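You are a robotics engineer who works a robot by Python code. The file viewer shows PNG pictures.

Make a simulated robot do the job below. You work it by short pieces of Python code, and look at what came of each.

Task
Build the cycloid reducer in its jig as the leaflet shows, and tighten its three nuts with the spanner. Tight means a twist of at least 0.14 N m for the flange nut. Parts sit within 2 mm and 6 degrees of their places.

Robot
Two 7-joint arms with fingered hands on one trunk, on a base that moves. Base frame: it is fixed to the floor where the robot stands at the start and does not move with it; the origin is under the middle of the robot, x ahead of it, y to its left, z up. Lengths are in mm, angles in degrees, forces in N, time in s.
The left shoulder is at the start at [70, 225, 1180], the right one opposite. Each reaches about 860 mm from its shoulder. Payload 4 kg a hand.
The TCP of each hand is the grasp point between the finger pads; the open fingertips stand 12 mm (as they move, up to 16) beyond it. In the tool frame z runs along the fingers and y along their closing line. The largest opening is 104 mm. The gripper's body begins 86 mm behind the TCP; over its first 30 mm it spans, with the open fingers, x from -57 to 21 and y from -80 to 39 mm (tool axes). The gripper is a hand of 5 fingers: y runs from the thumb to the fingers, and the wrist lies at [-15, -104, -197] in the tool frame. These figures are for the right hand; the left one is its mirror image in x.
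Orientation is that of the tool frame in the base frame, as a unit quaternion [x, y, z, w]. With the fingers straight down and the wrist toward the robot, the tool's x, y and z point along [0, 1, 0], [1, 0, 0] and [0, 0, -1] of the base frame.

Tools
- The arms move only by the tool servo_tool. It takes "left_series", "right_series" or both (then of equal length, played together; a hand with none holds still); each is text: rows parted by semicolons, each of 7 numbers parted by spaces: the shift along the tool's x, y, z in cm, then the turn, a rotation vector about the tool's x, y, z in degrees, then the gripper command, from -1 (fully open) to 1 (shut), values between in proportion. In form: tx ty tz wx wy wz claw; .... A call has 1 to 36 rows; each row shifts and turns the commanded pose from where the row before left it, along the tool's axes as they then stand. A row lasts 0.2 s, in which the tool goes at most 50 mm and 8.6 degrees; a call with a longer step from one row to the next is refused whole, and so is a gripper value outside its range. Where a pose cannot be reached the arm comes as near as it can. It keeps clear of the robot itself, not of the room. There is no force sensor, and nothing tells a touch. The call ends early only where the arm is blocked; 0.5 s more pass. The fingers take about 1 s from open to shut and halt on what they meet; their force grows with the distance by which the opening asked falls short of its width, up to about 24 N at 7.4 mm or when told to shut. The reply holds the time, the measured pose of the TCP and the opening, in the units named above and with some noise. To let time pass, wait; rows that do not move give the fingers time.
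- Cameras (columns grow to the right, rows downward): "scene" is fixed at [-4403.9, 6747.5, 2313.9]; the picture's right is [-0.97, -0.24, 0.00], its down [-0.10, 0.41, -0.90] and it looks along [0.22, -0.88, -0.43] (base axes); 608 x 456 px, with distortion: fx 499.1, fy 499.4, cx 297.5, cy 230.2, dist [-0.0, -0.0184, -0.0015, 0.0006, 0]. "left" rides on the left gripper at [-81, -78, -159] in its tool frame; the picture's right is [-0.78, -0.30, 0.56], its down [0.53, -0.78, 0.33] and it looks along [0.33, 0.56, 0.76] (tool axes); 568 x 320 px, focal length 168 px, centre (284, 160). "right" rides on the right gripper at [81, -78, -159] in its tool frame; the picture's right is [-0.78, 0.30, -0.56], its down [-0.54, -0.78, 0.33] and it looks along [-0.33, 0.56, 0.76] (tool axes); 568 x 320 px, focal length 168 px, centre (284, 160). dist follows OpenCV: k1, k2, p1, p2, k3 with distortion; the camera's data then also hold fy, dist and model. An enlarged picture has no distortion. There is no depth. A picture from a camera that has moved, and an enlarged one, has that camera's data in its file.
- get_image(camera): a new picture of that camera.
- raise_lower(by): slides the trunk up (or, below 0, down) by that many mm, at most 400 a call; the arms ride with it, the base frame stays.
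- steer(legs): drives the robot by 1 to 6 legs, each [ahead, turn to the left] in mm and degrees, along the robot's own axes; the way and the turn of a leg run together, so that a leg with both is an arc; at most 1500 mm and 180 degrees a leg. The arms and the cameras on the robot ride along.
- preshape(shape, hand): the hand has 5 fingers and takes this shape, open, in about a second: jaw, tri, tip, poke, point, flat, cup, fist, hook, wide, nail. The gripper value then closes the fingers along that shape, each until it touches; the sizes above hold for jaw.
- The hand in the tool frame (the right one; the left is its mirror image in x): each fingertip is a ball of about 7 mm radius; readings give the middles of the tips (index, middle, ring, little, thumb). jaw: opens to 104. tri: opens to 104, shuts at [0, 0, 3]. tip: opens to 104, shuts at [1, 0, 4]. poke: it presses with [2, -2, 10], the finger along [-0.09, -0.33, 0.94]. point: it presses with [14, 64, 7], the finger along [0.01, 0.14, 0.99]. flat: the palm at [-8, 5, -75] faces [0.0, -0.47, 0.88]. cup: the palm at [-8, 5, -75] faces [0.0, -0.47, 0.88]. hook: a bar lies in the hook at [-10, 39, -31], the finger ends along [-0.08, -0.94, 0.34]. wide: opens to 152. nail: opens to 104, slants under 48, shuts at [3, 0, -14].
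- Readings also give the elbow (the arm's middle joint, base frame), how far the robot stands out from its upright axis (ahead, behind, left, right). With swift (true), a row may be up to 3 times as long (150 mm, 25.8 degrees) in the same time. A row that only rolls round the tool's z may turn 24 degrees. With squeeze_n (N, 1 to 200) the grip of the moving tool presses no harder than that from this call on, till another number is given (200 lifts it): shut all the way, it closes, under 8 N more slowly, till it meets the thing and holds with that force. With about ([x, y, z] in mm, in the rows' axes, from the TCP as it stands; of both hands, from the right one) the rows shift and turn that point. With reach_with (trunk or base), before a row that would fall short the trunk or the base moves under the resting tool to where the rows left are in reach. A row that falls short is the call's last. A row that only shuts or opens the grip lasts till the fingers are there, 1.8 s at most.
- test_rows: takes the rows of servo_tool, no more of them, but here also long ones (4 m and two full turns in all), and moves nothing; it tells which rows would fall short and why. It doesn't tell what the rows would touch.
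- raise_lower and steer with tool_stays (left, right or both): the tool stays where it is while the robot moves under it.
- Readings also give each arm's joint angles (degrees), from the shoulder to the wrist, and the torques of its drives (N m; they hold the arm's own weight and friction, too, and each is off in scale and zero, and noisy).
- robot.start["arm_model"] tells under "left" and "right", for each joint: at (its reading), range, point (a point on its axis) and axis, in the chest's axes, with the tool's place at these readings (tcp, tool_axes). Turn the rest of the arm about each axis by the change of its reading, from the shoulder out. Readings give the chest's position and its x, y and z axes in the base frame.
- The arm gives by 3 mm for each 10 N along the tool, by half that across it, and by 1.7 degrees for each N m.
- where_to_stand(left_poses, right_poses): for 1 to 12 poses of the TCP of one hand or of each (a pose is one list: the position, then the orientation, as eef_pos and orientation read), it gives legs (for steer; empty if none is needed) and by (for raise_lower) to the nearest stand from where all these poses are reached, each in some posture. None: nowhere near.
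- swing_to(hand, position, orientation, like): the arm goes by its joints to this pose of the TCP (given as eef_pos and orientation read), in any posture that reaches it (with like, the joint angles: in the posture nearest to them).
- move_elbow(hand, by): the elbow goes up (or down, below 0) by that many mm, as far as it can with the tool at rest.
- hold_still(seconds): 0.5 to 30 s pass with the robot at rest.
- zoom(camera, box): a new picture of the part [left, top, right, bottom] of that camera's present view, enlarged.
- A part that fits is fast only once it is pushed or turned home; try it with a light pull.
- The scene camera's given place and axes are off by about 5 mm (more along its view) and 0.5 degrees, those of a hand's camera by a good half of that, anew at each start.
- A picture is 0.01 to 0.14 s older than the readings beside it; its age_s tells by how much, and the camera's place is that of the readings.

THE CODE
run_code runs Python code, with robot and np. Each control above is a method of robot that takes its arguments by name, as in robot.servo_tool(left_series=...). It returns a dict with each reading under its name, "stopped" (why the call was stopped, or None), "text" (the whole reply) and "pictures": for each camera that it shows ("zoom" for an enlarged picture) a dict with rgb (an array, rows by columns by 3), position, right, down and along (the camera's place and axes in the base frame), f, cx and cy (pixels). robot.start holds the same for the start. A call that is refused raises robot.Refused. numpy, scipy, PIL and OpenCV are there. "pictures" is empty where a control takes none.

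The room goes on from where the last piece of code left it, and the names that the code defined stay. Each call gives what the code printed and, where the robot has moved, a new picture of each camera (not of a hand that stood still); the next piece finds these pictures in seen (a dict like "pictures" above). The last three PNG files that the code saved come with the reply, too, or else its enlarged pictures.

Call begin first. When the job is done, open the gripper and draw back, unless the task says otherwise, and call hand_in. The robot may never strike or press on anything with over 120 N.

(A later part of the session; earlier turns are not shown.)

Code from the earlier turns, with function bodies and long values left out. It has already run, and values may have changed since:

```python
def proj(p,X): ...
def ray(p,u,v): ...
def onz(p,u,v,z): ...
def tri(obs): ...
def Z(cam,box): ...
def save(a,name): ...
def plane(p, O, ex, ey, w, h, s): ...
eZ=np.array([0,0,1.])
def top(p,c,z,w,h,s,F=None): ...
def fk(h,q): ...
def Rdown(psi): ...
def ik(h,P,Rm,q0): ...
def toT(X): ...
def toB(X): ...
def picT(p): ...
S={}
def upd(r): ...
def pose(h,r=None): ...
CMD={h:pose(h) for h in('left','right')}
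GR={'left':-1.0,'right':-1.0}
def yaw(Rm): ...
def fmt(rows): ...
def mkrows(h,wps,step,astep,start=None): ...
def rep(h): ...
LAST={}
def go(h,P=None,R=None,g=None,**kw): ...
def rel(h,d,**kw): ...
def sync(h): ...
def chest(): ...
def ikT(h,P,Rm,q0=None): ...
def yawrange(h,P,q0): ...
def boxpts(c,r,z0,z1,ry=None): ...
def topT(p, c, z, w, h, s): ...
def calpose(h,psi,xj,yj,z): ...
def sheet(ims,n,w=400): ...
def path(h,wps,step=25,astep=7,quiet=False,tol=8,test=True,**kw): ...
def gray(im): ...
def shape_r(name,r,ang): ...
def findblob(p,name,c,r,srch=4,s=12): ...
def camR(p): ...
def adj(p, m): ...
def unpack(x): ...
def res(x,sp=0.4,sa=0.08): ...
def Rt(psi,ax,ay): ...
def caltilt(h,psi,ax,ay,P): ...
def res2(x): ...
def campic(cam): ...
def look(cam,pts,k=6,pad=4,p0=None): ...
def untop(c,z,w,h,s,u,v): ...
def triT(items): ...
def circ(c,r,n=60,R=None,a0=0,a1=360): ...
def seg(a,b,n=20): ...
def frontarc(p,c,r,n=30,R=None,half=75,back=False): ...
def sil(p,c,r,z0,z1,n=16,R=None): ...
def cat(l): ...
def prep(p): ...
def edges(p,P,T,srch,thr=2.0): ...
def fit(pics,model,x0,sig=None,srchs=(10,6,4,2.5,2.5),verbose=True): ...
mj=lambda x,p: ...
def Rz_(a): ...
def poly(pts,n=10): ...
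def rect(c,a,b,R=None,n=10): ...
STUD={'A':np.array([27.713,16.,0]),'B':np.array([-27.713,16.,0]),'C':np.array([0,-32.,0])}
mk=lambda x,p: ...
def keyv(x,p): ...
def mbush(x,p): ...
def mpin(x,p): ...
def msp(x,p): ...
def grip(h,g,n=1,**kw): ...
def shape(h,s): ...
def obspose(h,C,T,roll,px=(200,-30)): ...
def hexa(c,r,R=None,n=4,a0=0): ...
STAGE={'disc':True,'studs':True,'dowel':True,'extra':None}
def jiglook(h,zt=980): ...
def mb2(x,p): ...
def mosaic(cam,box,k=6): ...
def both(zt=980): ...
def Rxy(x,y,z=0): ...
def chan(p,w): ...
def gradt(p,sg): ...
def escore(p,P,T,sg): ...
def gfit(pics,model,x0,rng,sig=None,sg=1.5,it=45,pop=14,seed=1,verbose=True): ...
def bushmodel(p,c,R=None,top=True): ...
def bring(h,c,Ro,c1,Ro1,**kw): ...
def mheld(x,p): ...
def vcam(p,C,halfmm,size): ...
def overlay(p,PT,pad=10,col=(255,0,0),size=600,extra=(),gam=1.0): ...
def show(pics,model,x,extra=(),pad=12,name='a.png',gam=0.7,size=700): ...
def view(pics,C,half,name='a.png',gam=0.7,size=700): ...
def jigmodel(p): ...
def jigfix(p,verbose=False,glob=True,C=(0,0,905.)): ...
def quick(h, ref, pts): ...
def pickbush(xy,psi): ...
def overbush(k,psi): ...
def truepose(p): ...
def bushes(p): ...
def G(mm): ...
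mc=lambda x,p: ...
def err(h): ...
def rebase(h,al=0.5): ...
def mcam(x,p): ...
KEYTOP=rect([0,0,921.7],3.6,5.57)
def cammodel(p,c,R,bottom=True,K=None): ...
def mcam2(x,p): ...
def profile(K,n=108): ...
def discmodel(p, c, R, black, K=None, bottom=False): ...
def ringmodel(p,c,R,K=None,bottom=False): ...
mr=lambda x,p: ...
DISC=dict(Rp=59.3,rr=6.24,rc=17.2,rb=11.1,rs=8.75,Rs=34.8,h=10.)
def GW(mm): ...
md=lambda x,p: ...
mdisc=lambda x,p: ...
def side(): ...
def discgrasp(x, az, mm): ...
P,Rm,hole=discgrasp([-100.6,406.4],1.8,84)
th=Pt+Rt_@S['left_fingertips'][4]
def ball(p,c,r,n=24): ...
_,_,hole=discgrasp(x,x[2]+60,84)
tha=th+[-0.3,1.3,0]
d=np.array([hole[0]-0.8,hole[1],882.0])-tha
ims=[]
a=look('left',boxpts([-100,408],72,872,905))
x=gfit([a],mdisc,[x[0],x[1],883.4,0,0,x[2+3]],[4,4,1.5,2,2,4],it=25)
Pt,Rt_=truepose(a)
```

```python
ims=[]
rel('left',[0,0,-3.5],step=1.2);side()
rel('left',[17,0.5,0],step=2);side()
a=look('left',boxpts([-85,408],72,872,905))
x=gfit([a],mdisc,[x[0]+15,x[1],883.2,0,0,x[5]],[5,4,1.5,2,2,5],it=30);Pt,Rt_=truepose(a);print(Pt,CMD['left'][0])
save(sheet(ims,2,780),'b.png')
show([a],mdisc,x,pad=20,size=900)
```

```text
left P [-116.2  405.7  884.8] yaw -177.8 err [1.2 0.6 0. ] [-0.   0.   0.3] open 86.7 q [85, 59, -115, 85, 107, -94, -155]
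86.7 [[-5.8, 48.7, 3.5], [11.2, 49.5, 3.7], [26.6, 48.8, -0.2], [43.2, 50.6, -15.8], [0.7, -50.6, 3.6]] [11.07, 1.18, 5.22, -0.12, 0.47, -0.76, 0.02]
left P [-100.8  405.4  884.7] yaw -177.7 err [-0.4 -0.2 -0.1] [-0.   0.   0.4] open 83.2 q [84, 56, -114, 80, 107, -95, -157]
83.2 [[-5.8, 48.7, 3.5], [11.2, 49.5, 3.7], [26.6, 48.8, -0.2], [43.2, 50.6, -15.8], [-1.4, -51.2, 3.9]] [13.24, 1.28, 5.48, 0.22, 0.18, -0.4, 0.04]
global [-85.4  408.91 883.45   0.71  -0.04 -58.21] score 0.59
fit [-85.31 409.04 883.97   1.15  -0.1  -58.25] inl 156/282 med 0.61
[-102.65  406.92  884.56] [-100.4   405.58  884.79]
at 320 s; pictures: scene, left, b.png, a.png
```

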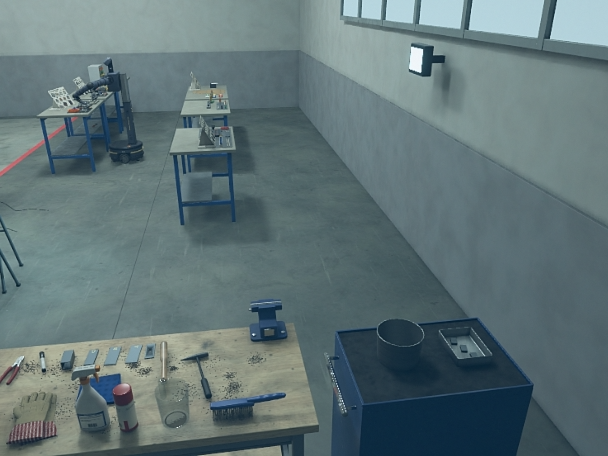

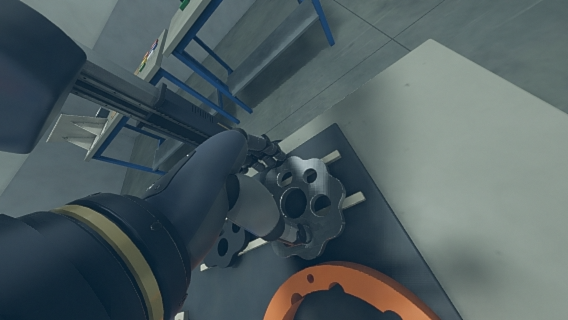

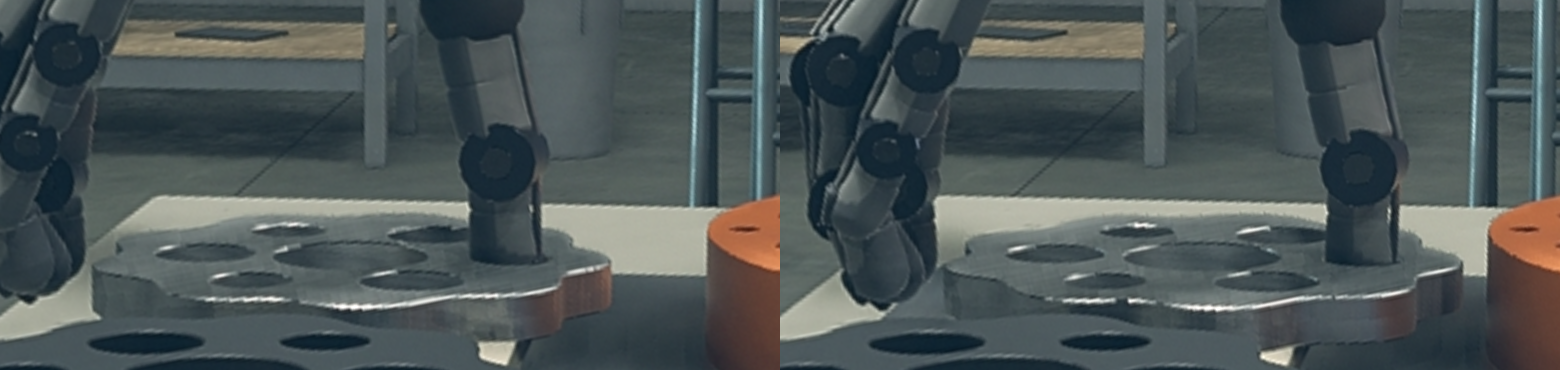

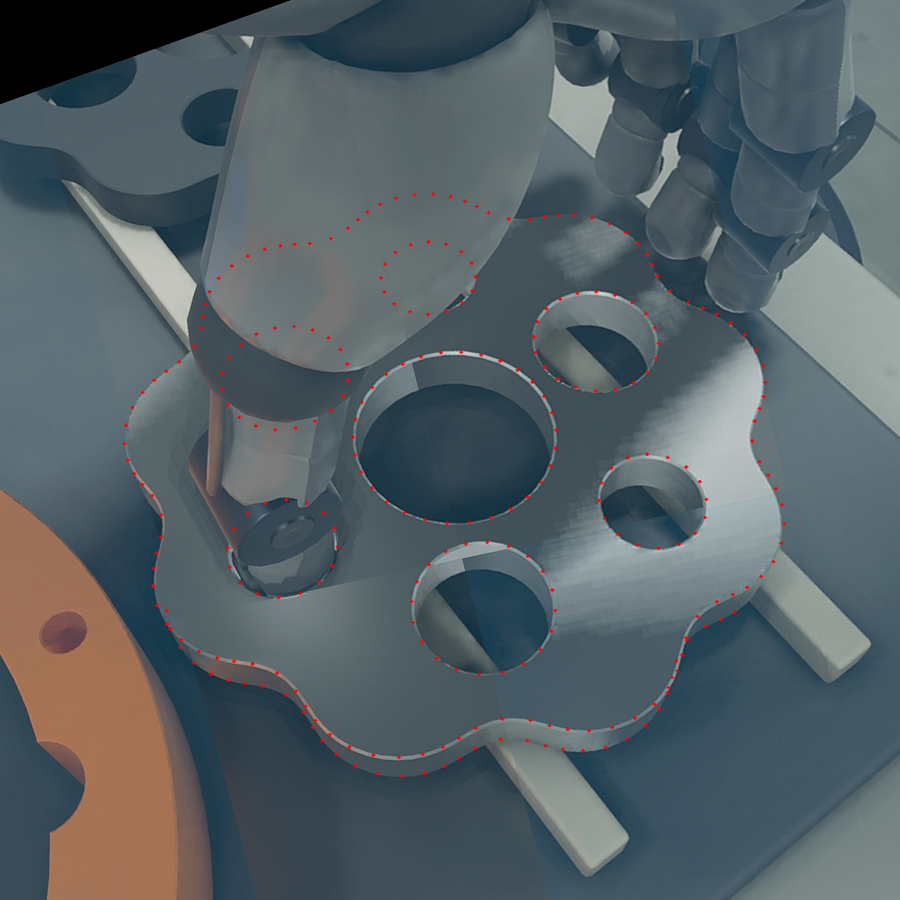

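```python
ims=[]
rel('left',[0,0,-2.7],step=1.2)
grip('left',G(78),1,squeeze_n=200);grip('left',G(62),3);side()
for dz in(3,3,6):
    rel('left',[0,0,dz],step=1.5,quiet=True);side()
    if S['left_opening']<68:break
a=look('left',boxpts([-88,408],72,872,905));Pt,Rt_=truepose(a)
x=gfit([a],mdisc,[x[0]-3,x[1],Pt[2]+1,0,0,x[5]],[6,4,5,5,5,6],it=45);print(Pt,CMD['left'][0],Rt_.T@(x[:3]-Pt))
save(sheet(ims,2,780),'b.png')
show([a],mdisc,x,pad=20,size=900)
```

```text
left P [-101.   405.3  883.4] yaw -177.7 err [-0.6 -0.3  1.3] [ 0.  -0.   0.4] open 84.7 q [84, 56, -114, 80, 107, -95, -157]
76.9 [[-5.3, 44.5, 4.8], [10.0, 47.2, 3.6], [27.7, 40.2, 0.4], [43.2, 42.1, -12.8], [-0.7, -42.8, 3.5]] [12.7, 2.24, 4.61, 0.08, 0.16, -0.83, 0.13]
76.9 [[-5.3, 44.5, 4.8], [10.0, 47.2, 3.6], [28.1, 40.0, 0.1], [43.2, 42.1, -12.8], [-0.9, -42.7, 3.8]] [14.11, 1.16, 6.14, -0.25, 0.49, -1.28, 0.07]
73.4 [[-5.5, 43.0, 4.1], [11.3, 46.8, 3.7], [28.1, 40.0, 0.1], [43.2, 42.1, -12.8], [-1.2, -43.1, 2.7]] [14.46, 1.68, 6.15, -0.42, 0.46, -1.23, 0.1]
74.5 [[-5.5, 43.0, 4.1], [11.3, 46.8, 3.7], [28.1, 40.0, 0.1], [43.2, 42.1, -12.8], [-0.3, -42.9, 2.9]] [14.48, 0.74, 6.19, 0.07, 0.49, -1.23, 0.16]
global [-86.66 406.96 894.8    0.88   0.52 -58.93] score 0.57
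fit [-86.54 407.   895.24   1.47   0.62 -58.94] inl 150/282 med 0.60
[-99.39 405.35 894.21] [-100.4   405.58  894.09] [ -1.2  -12.9   -1.05]
at 326 s; pictures: scene, left, b.png, a.png
```

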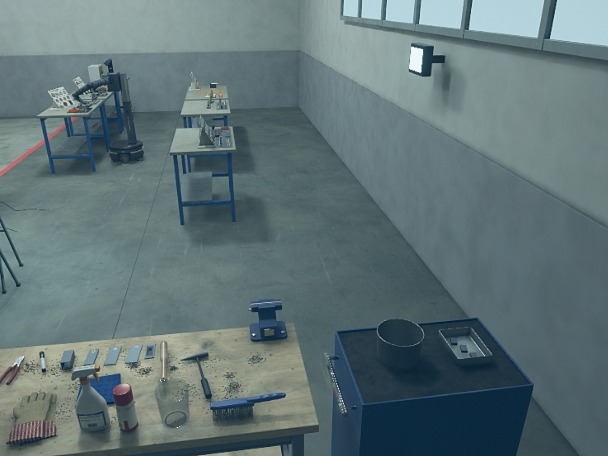

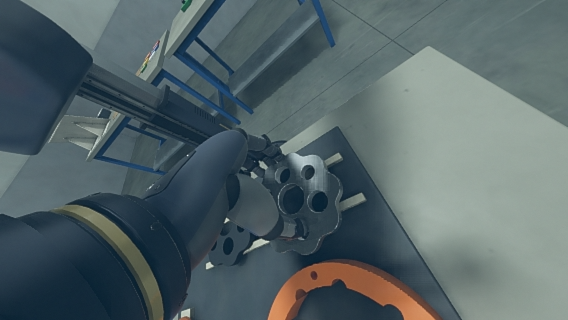

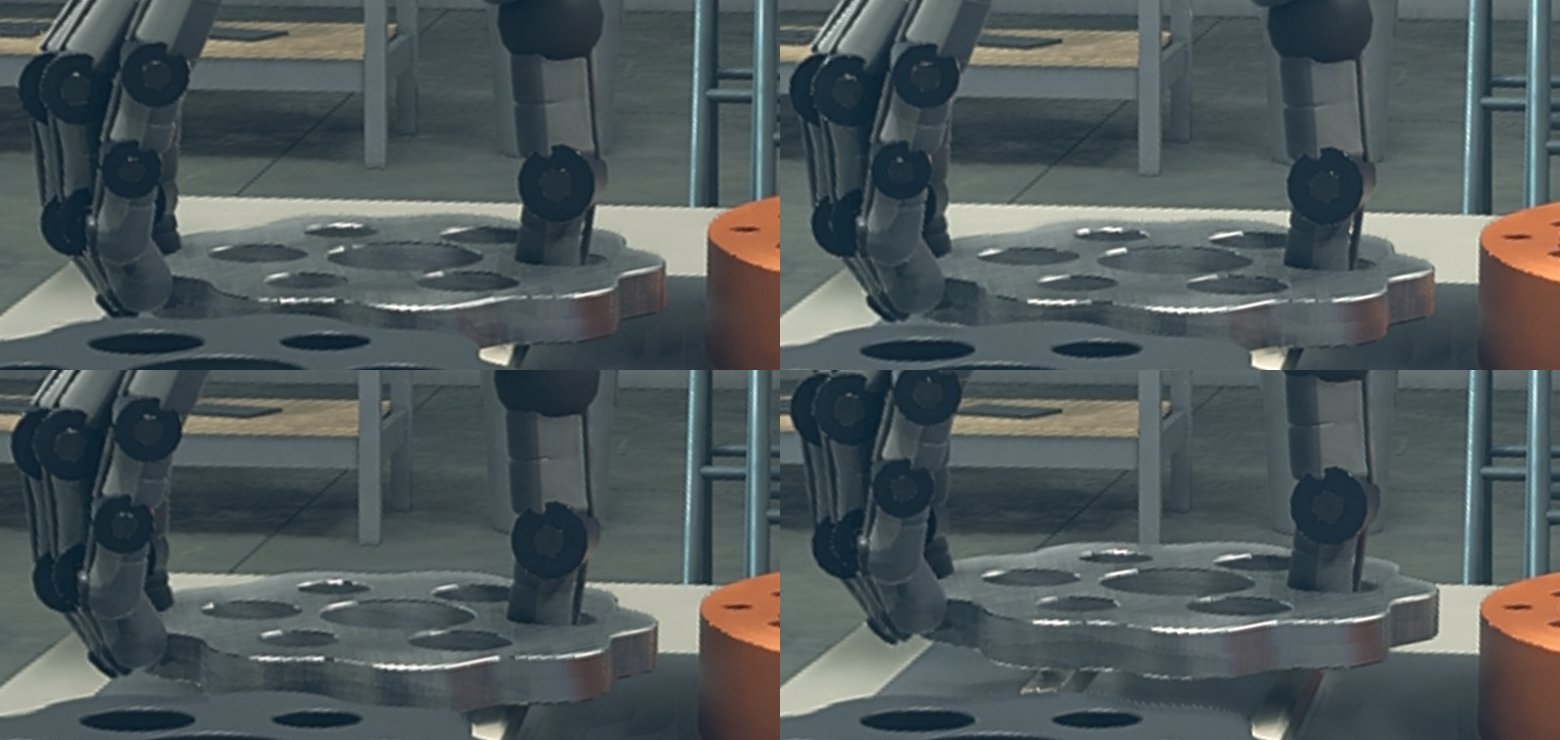

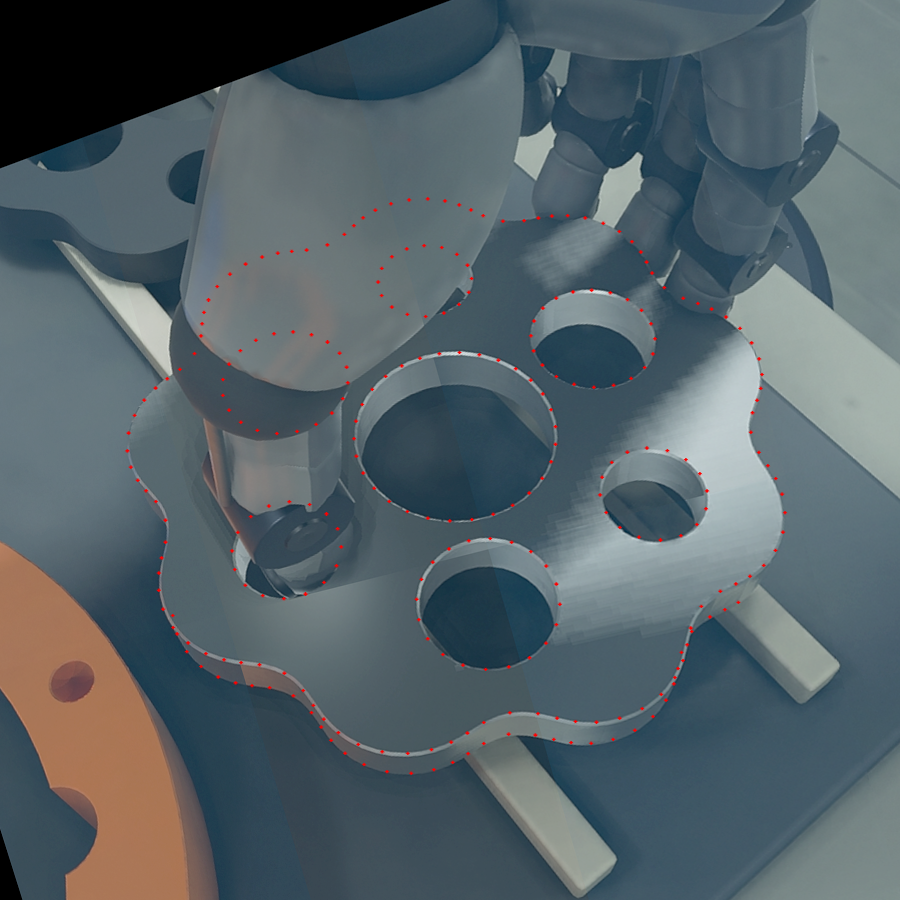

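```python
def inhand(h,model,x0,rng,pts,it=30):
    a=look(h,pts);Pt,Rt_=truepose(a);x=gfit([a],model,x0,rng,it=it);return a,x,Rt_.T@(x[:3]-Pt)
rel('left',[0,0,30],step=6);upd(robot.hold_still(seconds=3))
a,x,off=inhand('left',mdisc,x+[0,0,30,0,0,0],[3,3,4,4,4,3],boxpts([-88,408],65,910,930));print(off,S['left_fingertips'])
assert LAST['inl']>0.45 and off[2]<1
rel('left',[0,0,35],step=8,quiet=True)
Rm=Rdown(-88.9);P=np.array([0,-3,0])-Rm@[off[0],off[1],0]
path('left',[([-50,200,962],Rdown(-130),GR['left']),(P+[0,0,962],Rm,GR['left']),(P+[0,0,948],Rm,GR['left'])],step=14,astep=3.5)
STAGE['boss']=False
def both(zt=980,r=45):
    o=[jigfix(look(h,boxpts([0,0],93,874,876)+boxpts([0,0],r,900,zt))) for h in('left','right')]
    print('fix',o[0]['shift'],'%.2f'%o[0]['inl'],o[1]['shift'],'%.2f'%o[1]['inl']);return o
a,b=both(960,60)
x=gfit([a,b],mdisc,[0,-3,949,0,0,30],[4,4,4,4,4,4],it=40)
STOPS=[circ(s+[0,0,931.8],2.95,14) for s in STUD.values()]
show([a,b],mdisc,x,STOPS,size=780)
```

```text
left P [-100.3  405.5  923.4] yaw -178.0 err [ 0.1 -0.1 -0.7] [0.1 0.  0.1] open 74.5 q [90, 59, -112, 84, 108, -101, -155]
global [-87.48 407.86 924.5    0.56   0.53 -58.99] score 0.56
fit [-87.3  408.08 925.08   0.18   0.62 -58.9 ] inl 169/282 med 0.39
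[ -1.41 -12.91  -0.99] [[-5.5, 43.0, 4.1], [11.3, 46.8, 3.7], [28.1, 40.0, 0.1], [43.2, 42.1, -12.8], [-0.3, -42.9, 2.9]]
left P [  5.3 -15.4 948.9] yaw -88.6 err [3.7 0.5 0.9] [-0.   0.   0.3] open 76.5 q [91, 23, -111, 85, 118, -38, -43]
fix [ 0.34 -0.96 -0.47  0.07  0.11  0.03] 0.62 [ 0.31 -0.36  0.22 -0.01 -0.01  0.13] 0.67
global [  3.04  -2.49 946.66  -0.12  -1.76  30.49] score 0.45
fit [  3.13  -2.55 946.84  -0.2   -1.71  30.55] inl 268/564 med 0.43
at 339 s; pictures: scene, left, a.png
```

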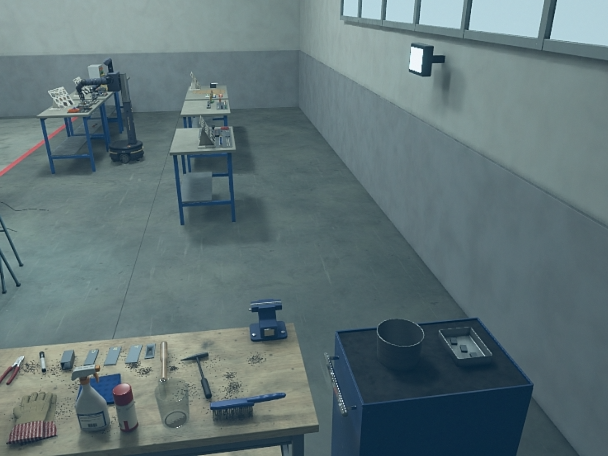

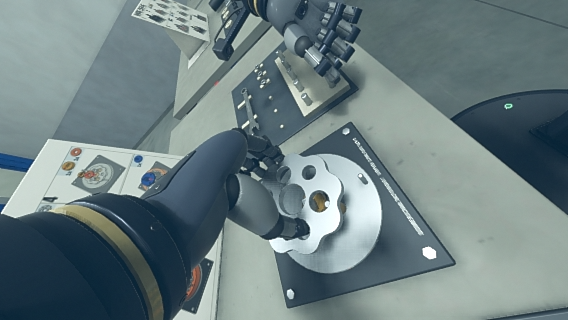

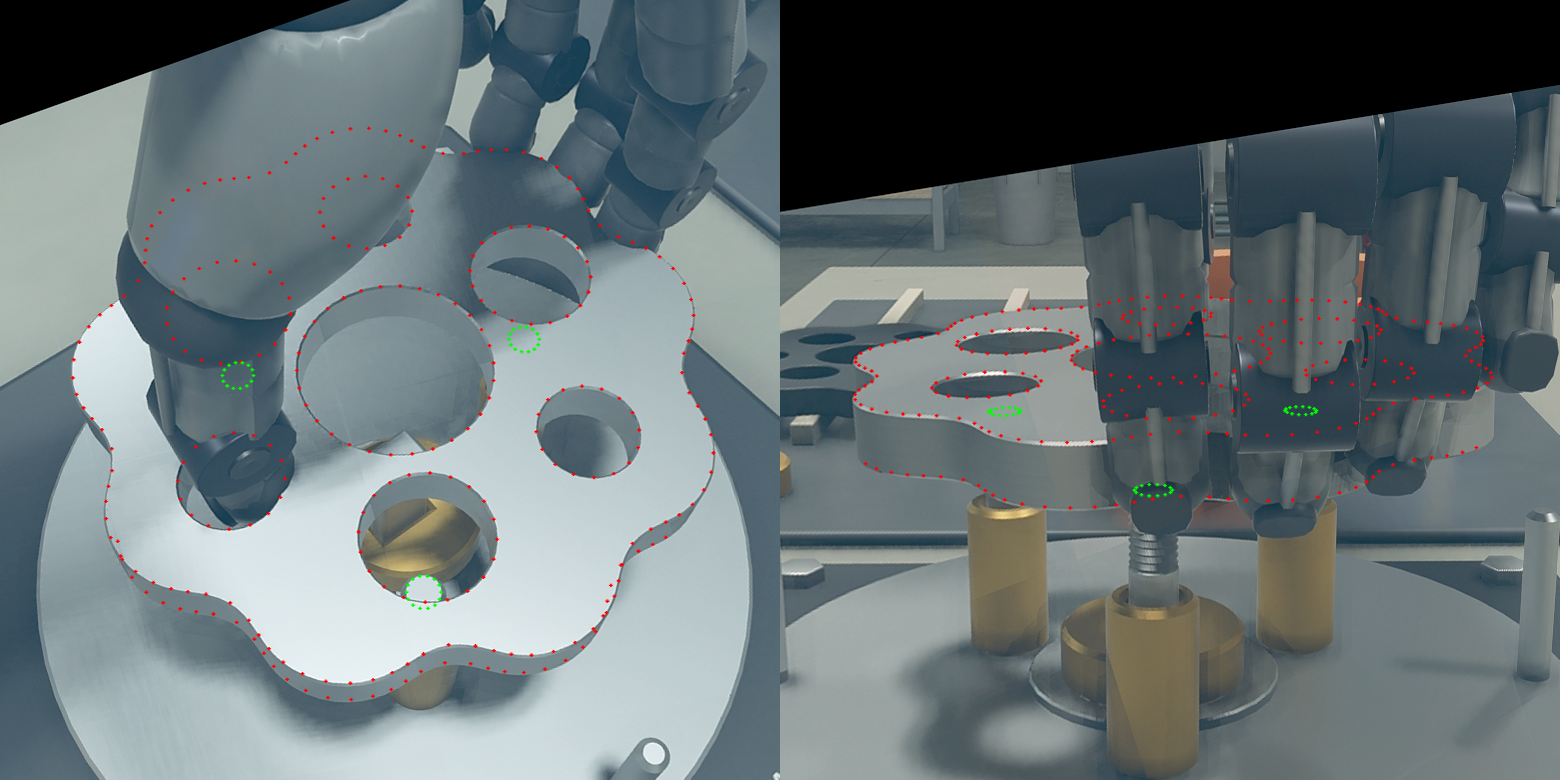

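```python
def Rx6(x): return Rxy(x[3],x[4])@Rz_(x[5])
bring('left',x[:3],Rx6(x),[0,-1.2,944],Rz_(30),step=3,astep=1.5);rebase('left',0.7)
rel('left',[0,0,-26],step=4,quiet=True);rel('left',[0,-1.5,-7],step=2.5)
a,b=both(930,60)
x=gfit([a,b],mdisc,[0,-2.7,911,0,0,30],[3,3,3,3,3,3],it=35)
show([a,b],mdisc,x,STOPS,size=780)
```

```text
left P [  0.5 -14.2 945.6] yaw -89.1 err [2.1 0.3 0.4] [-0.1 -0.2  0.3] open 76.5 q [90, 23, -110, 84, 120, -40, -44]
left P [  0.7 -15.3 912.2] yaw -89.0 err [ 0.1  0.1 -0.3] [-0.1 -0.1  0.3] open 75.2 q [86, 22, -110, 82, 118, -38, -46]
fix [ 0.73  0.19 -0.25  0.11  0.06  0.05] 0.64 [ 0.06 -0.15  0.47 -0.04  0.    0.16] 0.65
global [ -1.43  -2.62 911.14   0.64  -2.36  27.43] score 0.41
fit [ -1.37  -2.67 911.07   0.7   -2.24  27.42] inl 218/564 med 0.69
at 343 s; pictures: scene, left, a.png
```

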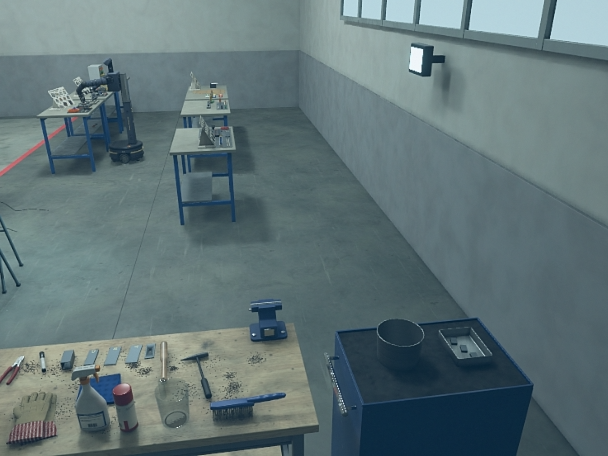

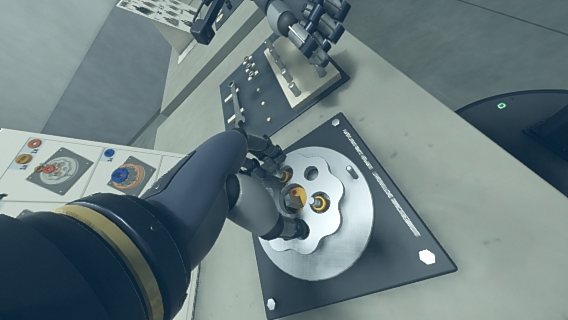

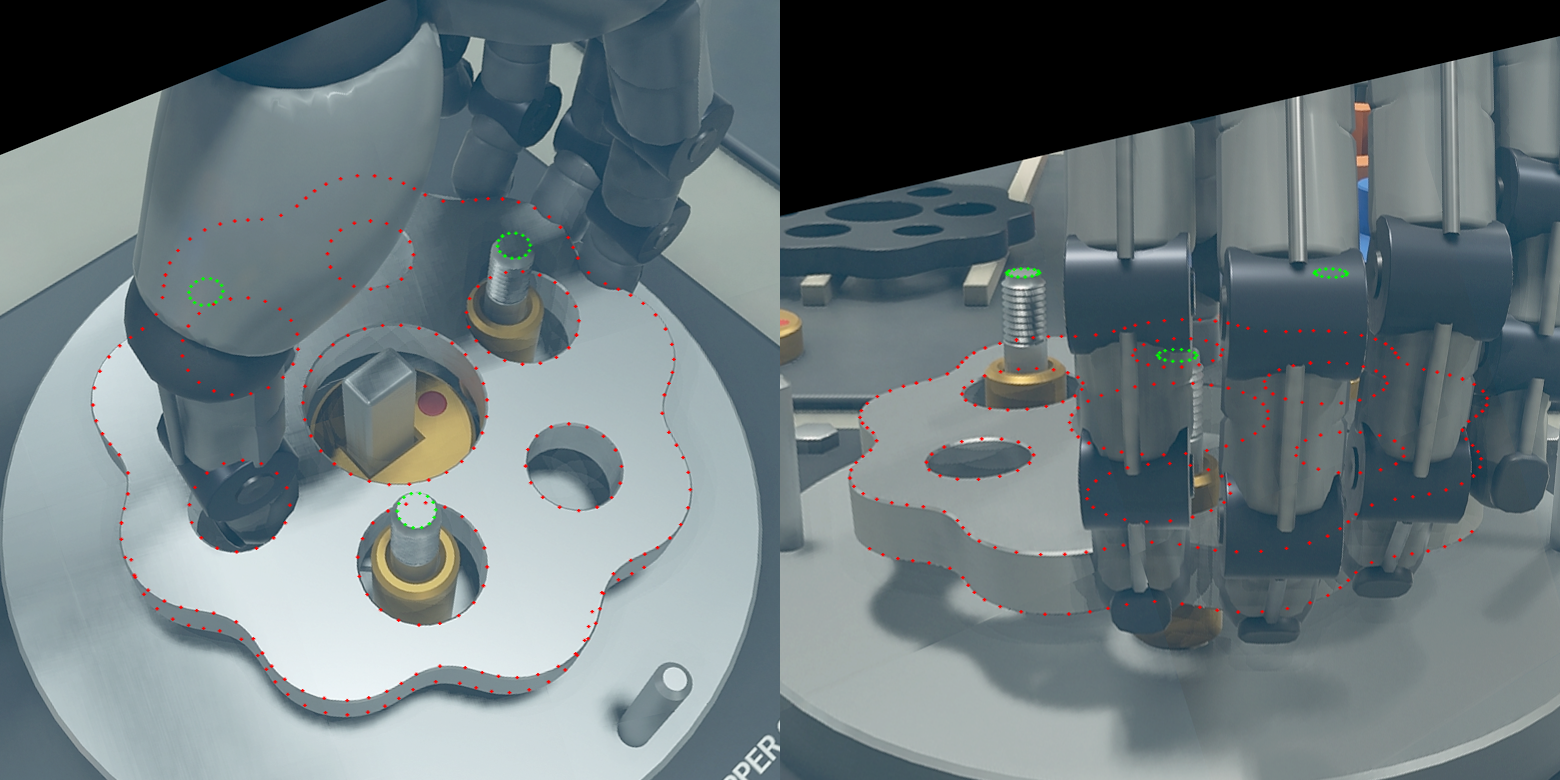

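```python
print(S['left_fingertips'])
bring('left',x[:3],Rx6(x),[0,-3,908.5],Rz_(30),step=1.5,astep=1)
a,b=both(930,60)
x=gfit([a,b],mdisc,[0,-3,908.5,0,0,30],[3,3,3,3,3,3],it=35);print(S['left_fingertips'])
show([a,b],mdisc,x,STOPS,size=780)
```

```text
[[-7.4, 42.9, 4.4], [11.1, 47.3, 3.8], [27.0, 39.2, 0.5], [43.2, 42.1, -12.8], [-0.4, -42.5, 4.3]]
left P [  2.2 -17.2 909.6] yaw -86.8 err [-0.4 -1.7 -0.4] [-0.2  0.2 -0. ] open 76.2 q [84, 22, -109, 80, 120, -39, -46]
fix [ 0.2   0.09 -0.92  0.03  0.08  0.01] 0.64 [-1.   -0.34 -1.09 -0.09  0.1   0.17] 0.60
global [  0.06  -3.71 907.77  -0.11  -0.54  29.82] score 0.43
fit [  0.09  -3.76 907.76  -0.06  -0.33  29.68] inl 234/564 med 0.62
[[-6.2, 42.5, 5.6], [11.1, 47.3, 3.8], [28.2, 37.8, -0.2], [43.2, 42.1, -12.8], [-0.4, -42.5, 4.3]]
at 344 s; pictures: scene, a.png
```

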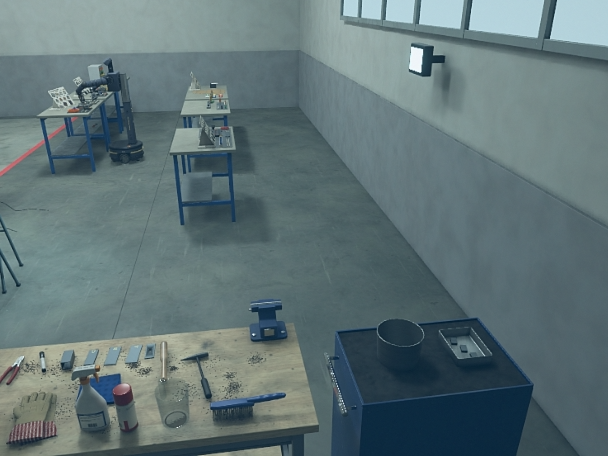

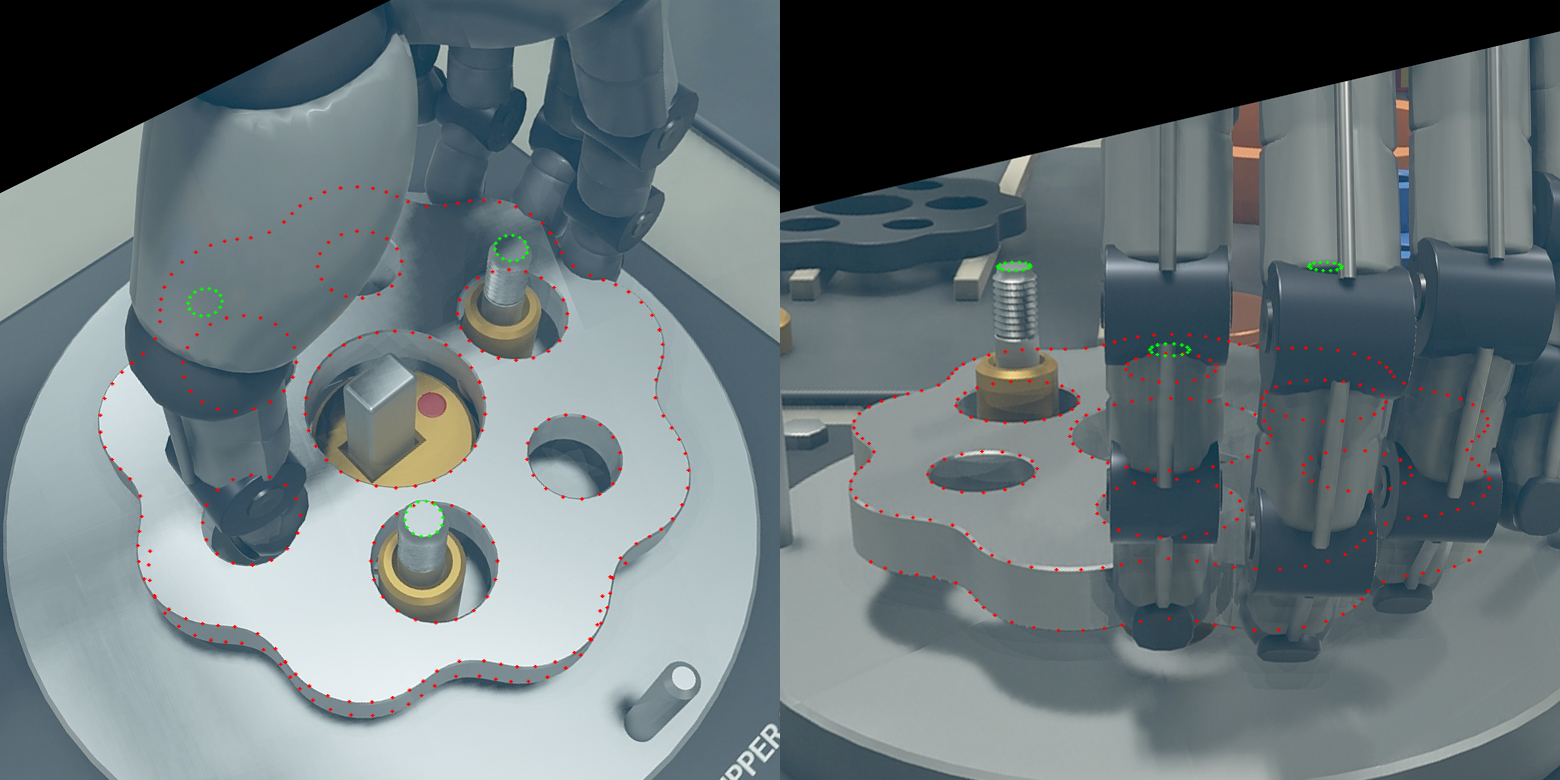

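```python
rel('left',[-0.1,0.65,-0.3],step=1,quiet=True);rel('left',[0,0,-8.7],step=1.5)
a,b=both(930,60)
x=gfit([a,b],mdisc,[0,-3,899,0,0,30],[2,2,4,5,5,3],it=35);print(S['left_fingertips'])
show([a,b],mdisc,x,STOPS,size=780)
```

```text
left P [  3.5 -16.5 901.6] yaw -86.9 err [ 1.  -1.6  0.6] [-0.2  0.1 -0.2] open 76.2 q [84, 22, -110, 79, 120, -38, -47]
fix [0.6  0.19 0.61 0.05 0.03 0.03] 0.64 [-1.03 -0.48 -0.97 -0.06  0.08  0.15] 0.56
global [ -0.15  -3.14 899.77   0.02  -0.91  30.38] score 0.42
fit [ -0.03  -3.17 899.85  -0.21  -0.82  30.27] inl 236/564 med 0.50
[[-6.2, 42.5, 5.6], [11.1, 47.3, 3.8], [28.3, 39.0, 0.5], [43.2, 42.1, -12.8], [-1.2, -43.2, 4.5]]
at 347 s; pictures: scene, left, a.png
```

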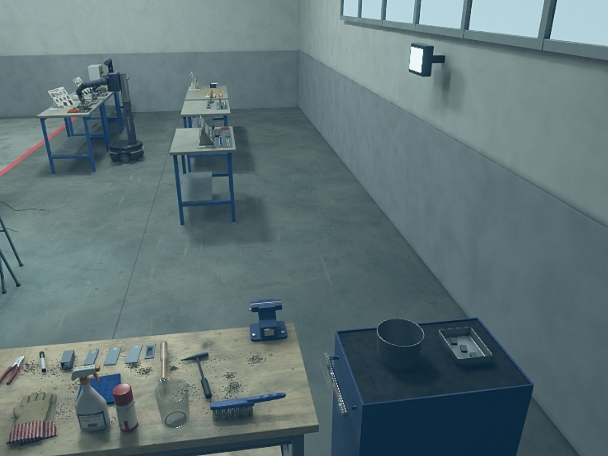

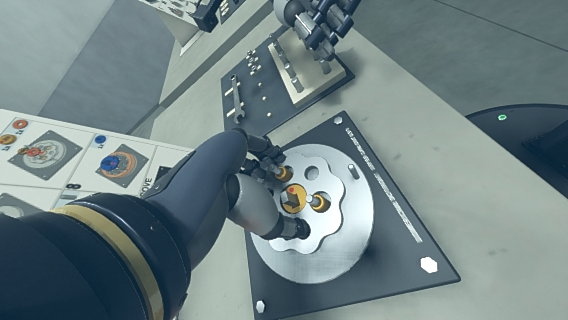

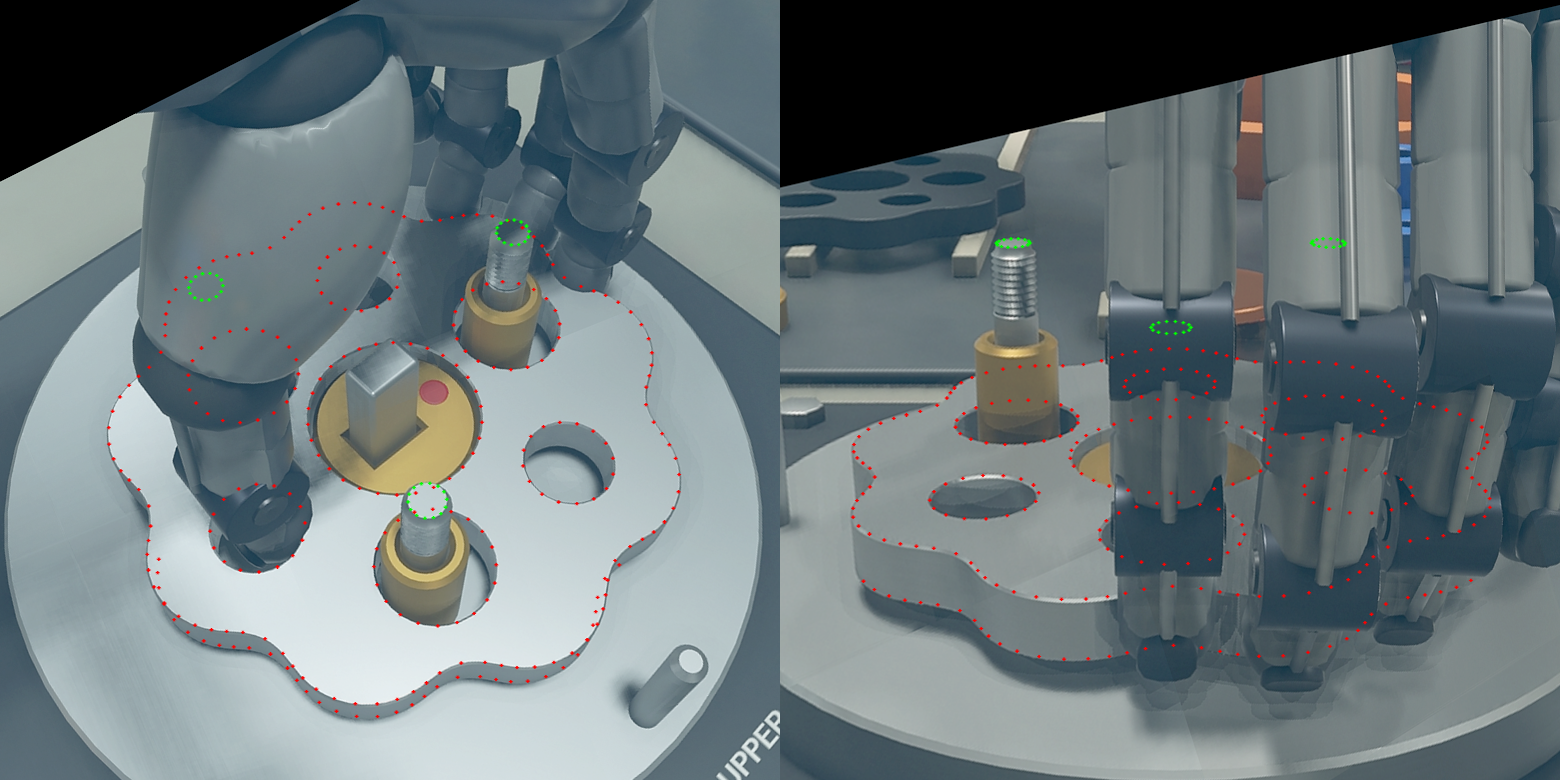

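```python
rel('left',[0,0,-1.5],step=1,quiet=True)
P,Rm=CMD['left'];yv=Rm[:,1]
path('left',[(P,Rm,G(72)),(P+yv*0.8,Rm,G(77)),(P+yv*2.4,Rm,G(81)),(P+yv*3.8,Rm,G(84))],step=5);grip('left',G(84),2);print(S['left_fingertips'])
ims=[]
def jside():
    q=quick('right',b,boxpts([0,0],70,880,935));ims.append(vcam(q,[0,0,908],75,780)['rgb'][160:600])
jside()
rel('left',[0,0,6],step=1.5);jside()
rel('left',[0,0,9],step=2);jside()
a1=quick('left',a,boxpts([0,0],62,885,932))
x=gfit([a1],mdisc,[0,-3,897,0,0,30],[2,2,4,5,5,3],it=30)
save(sheet(ims,2,780),'b.png');show([a1],mdisc,x,STOPS,size=780)
```

```text
left P [  4.3 -19.8 900.9] yaw -86.9 err [ 1.6 -1.2  1.3] [-0.1  0.1 -0.2] open 84.1 q [84, 21, -110, 79, 120, -38, -47]
[[-6.1, 44.6, 4.7], [11.0, 50.0, 4.3], [27.0, 41.5, 1.4], [43.7, 46.7, -13.6], [-0.8, -47.7, 4.5]]
left P [  4.  -18.6 907.2] yaw -86.9 err [1.3 0.1 1.6] [-0.1  0.1 -0.2] open 80.3 q [84, 21, -110, 79, 120, -39, -46]
left P [  2.6 -18.5 915.6] yaw -86.9 err [-0.1  0.2  1. ] [-0.1  0.1 -0.2] open 84.5 q [85, 22, -109, 80, 120, -39, -45]
global [ -0.36  -2.66 898.39   0.05   0.61  30.11] score 0.62
fit [ -0.36  -2.72 898.31  -0.11   0.74  29.97] inl 174/282 med 0.56
at 352 s; pictures: scene, left, b.png, a.png
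```

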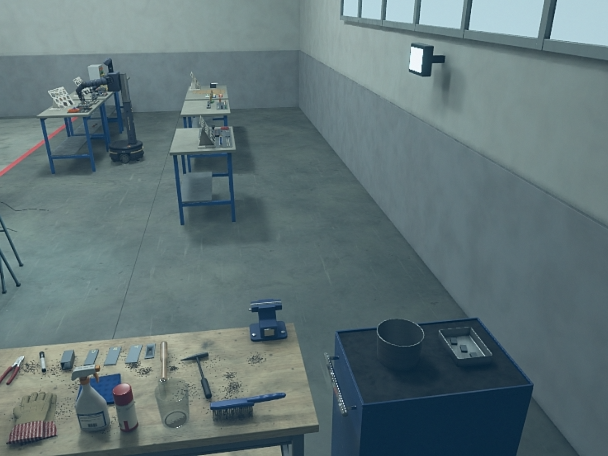

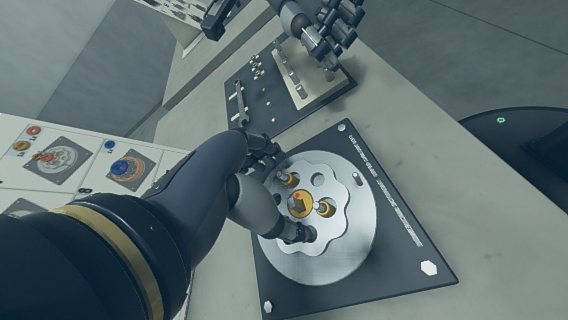

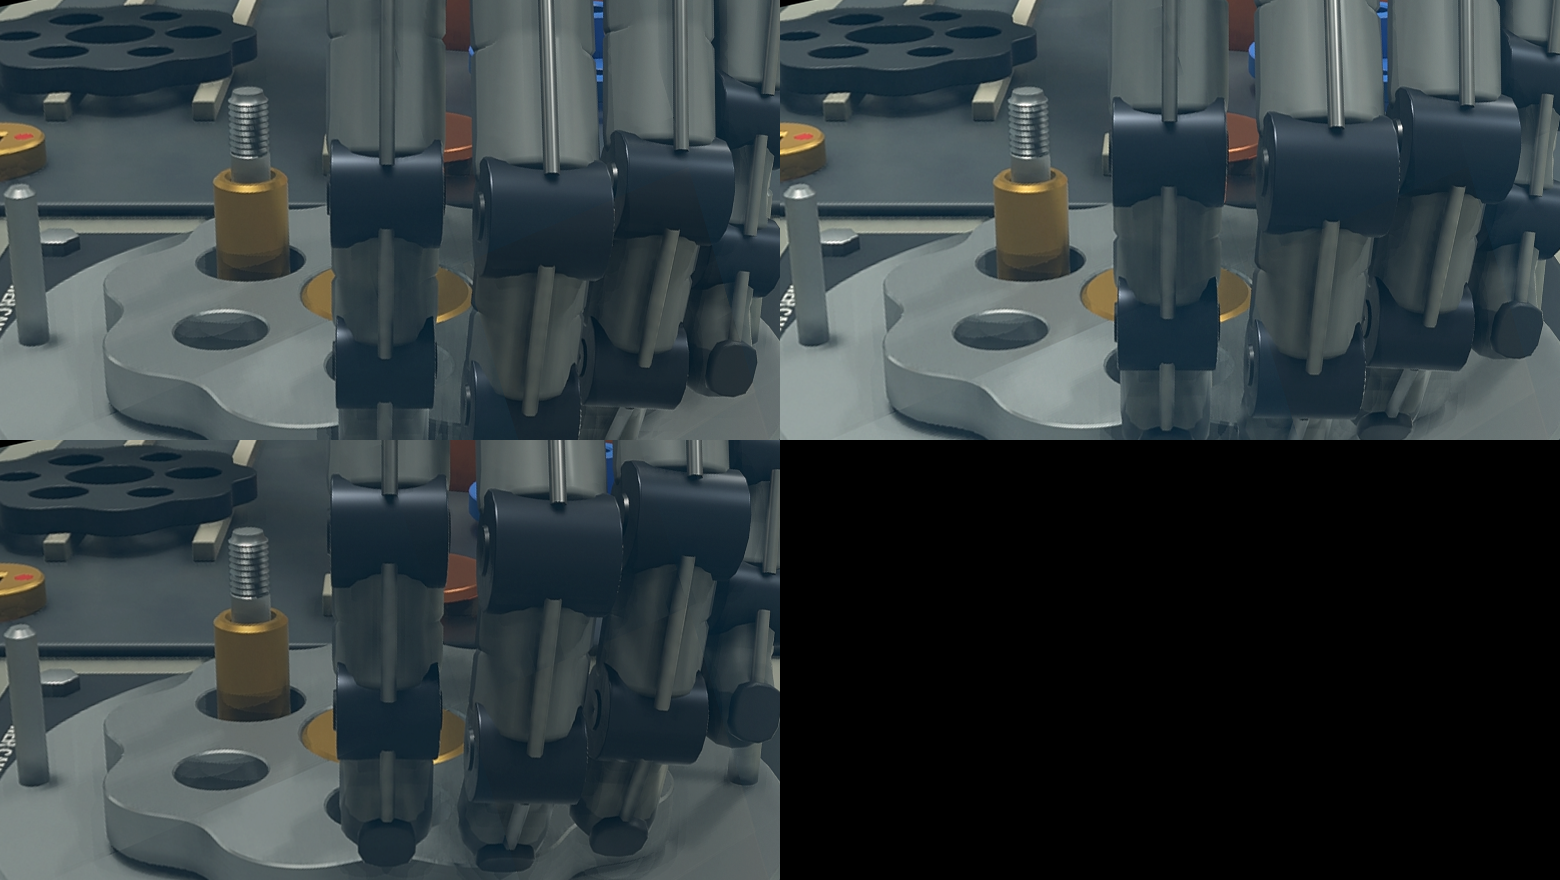

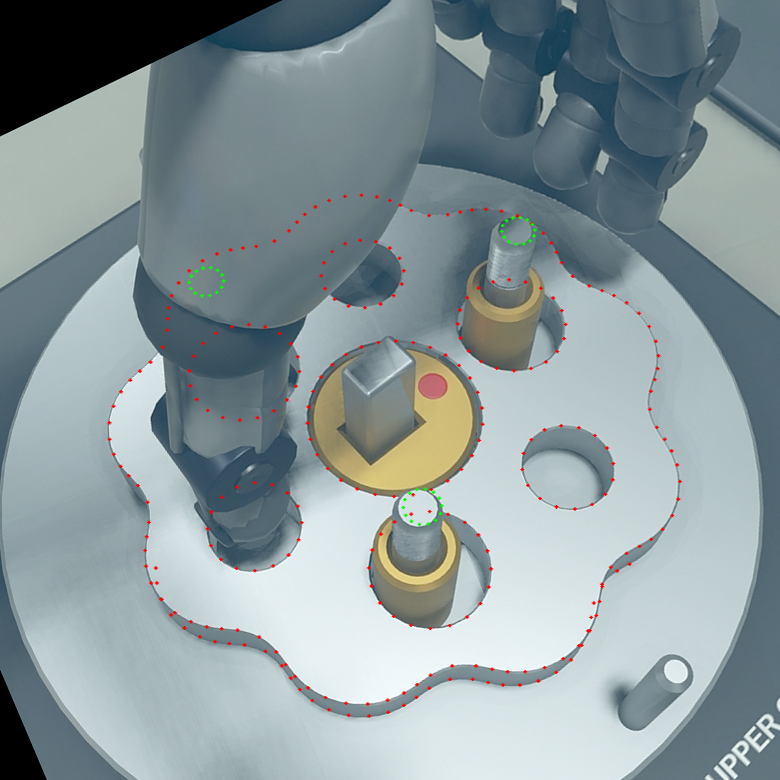

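```python
rel('left',[0,0,60],step=12)
go('left',[10,175,975],-90);shape('left','tip');grip('left',G(58))
Rm=Rdown(-90);P=np.array([10.4,175,0])-Rm@[0.5,-0.5,0]
go('left',P+[0,0,905],Rm,G(58));print(rebase('left'),S['left_fingertips'])
SP=dict(R=22.6,r=7.7,h=4.)
def spmodel(p,c,R,K=None,bottom=True):
    K=SP if K is None else K;c=np.asarray(c,float)
    l=[circ(c,K['R'],60,R),circ(c,K['r'],24,R)]
    if bottom:l.append(frontarc(p,c-R[:,2]*K['h'],K['R'],24,R,half=80))
    return cat(l)
a=look('left',boxpts([10.4,175],35,864,905))
ms=lambda x,p:spmodel(p,[x[0],x[1],877.4],np.eye(3),dict(R=x[2],r=x[3],h=x[4]))
x=gfit([a],ms,[10.4,175,22.6,7.7,4],[4,4,.5,.5,1.5],it=30);Pt,Rt_=truepose(a);print(Pt)
show([a],ms,x,[ball(a,Pt+Rt_@S['left_fingertips'][i],7.4) for i in(0,4)],size=800)
```

```text
left P [  3.3 -19.  975.6] yaw -86.9 err [ 0.6 -0.3  1. ] [-0.1  0.1 -0.2] open 84.8 q [92, 23, -108, 84, 121, -43, -41]
left P [ 10.3 176.2 976.4] yaw -89.6 err [0.3 1.2 1.4] [-0.2  0.   0.4] open 84.8 q [90, 49, -104, 89, 124, -54, -65]
left P [ 10.5 175.  905.3] yaw -89.6 err [0.6 0.5 0.3] [-0.2  0.2  0.4] open 57.2 q [82, 47, -104, 85, 123, -50, -69]
[1.32 0.38 1.34] [[-0.1, 36.8, 3.2], [9.3, -4.5, -46.4], [24.7, -7.3, -54.4], [36.1, -8.1, -61.8], [0.2, -37.1, 3.3]]
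global [ 10.58 175.21  22.69   7.73   3.4 ] score 0.90
fit [ 10.6  175.27  22.76   7.61   3.37] inl 86/108 med 0.34
[ 11.22 174.88 906.34]
at 359 s; pictures: scene, left, a.png
```

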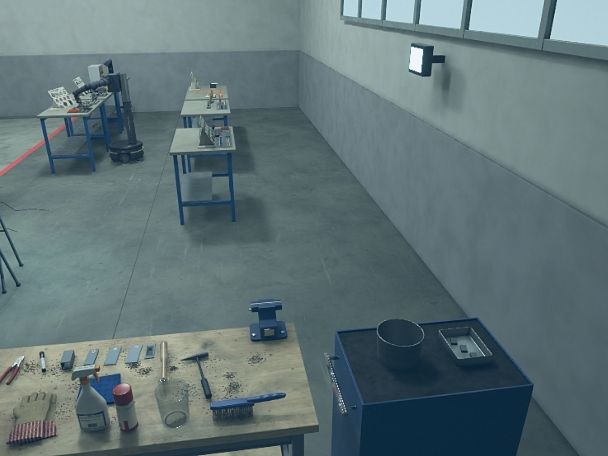

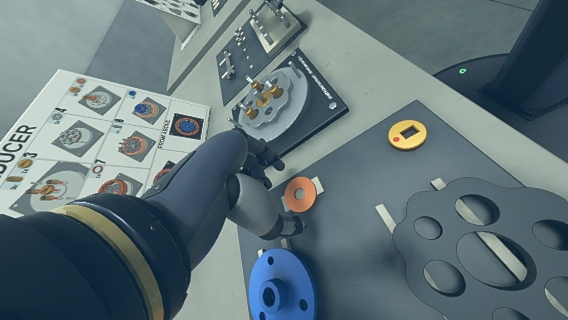

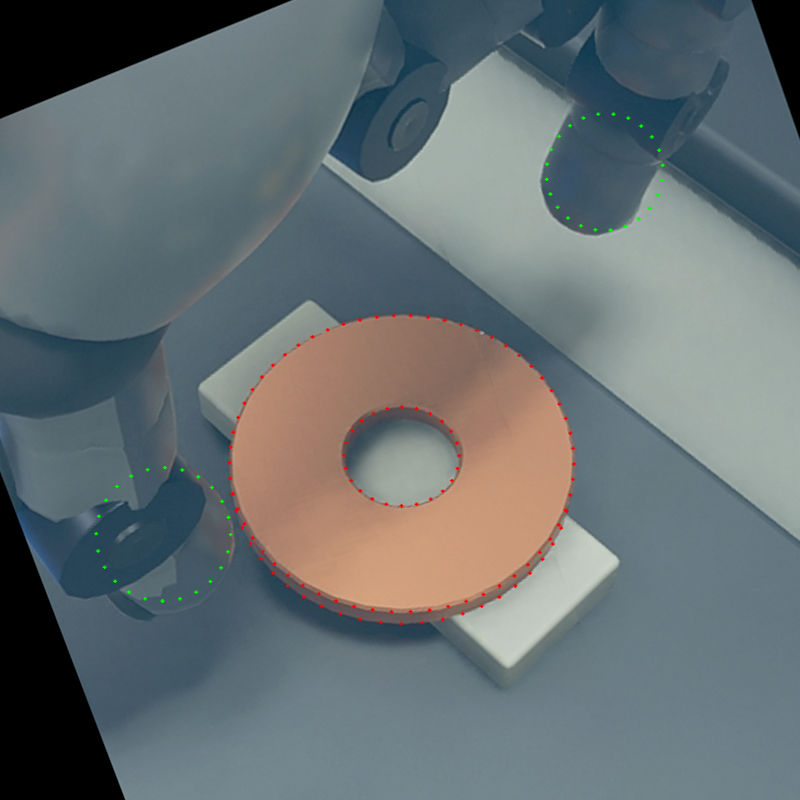

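```python
SP=dict(R=22.72,r=7.62,h=3.5)
d=np.array([x[0],x[1],878.7])-Rm@[0.7,-0.3,0]-Pt
rel('left',[d[0],d[1],d[2]+10],step=8,quiet=True);rel('left',[0,0,-10],step=3)
grip('left',G(50));grip('left',G(36),3,squeeze_n=7);print(S['left_opening'],S['left_fingertips'])
rel('left',[0,0,16],step=4)
msp=lambda x,p:spmodel(p,x[:3],Rxy(x[3],x[4]))
a,x,off=inhand('left',msp,[10.6,175.3,893.5,0,0],[3,3,4,10,10],boxpts([10.4,175],30,880,900));print(off)
show([a],msp,x,size=600,name='b.png')
assert LAST['inl']>0.5
rel('left',[0,0,60],step=15,quiet=True)
path('left',[([0,0,958],Rdown(0),GR['left']),([0,0,942],Rdown(0),GR['left'])],step=20,astep=6)
a,b=both(960);P=truepose(a)[0]
x=gfit([a,b],msp,[P[0],P[1],P[2]-off[2],0,0],[3,3,4,10,10],it=40)
show([a,b],msp,x,[KEYTOP],pad=18)
```

```text
left P [  8.4 174.  877.7] yaw -89.6 err [-0.8 -0.7 -0.3] [-0.1  0.   0.3] open 57.2 q [78, 45, -104, 82, 123, -48, -72]
40.7 [[0.4, 25.4, 3.8], [9.0, -2.5, -57.9], [24.3, -5.4, -63.9], [35.6, -7.4, -68.8], [0.3, -27.0, 2.4]]
left P [ 10.  174.9 894.9] yaw -89.6 err [0.7 0.1 0.9] [-0.1  0.   0.3] open 39.5 q [80, 46, -104, 84, 123, -49, -70]
global [ 12.62 175.25 892.87  -0.46   1.29] score 0.56
fit [ 12.76 175.09 892.47  -0.59   0.68] inl 69/108 med 0.32
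[ 3.99 -0.06  2.08]
left P [  0.5  -1.  941.8] yaw 0.1 err [ 0.5 -1.  -0.2] [-0.   0.   0.1] open 39.4 q [89, 18, -108, 106, 46, -76, 100]
fix [ 0.38  0.7   0.06 -0.02 -0.    0.02] 0.76 [-0.61 -0.91 -0.47 -0.08  0.07  0.18] 0.70
global [ -0.04   2.52 939.78  -2.5    0.53] score 0.42
fit [  0.06   3.76 939.34  -2.29   0.26] inl 141/216 med 0.31
at 370 s; pictures: scene, left, b.png, a.png
```

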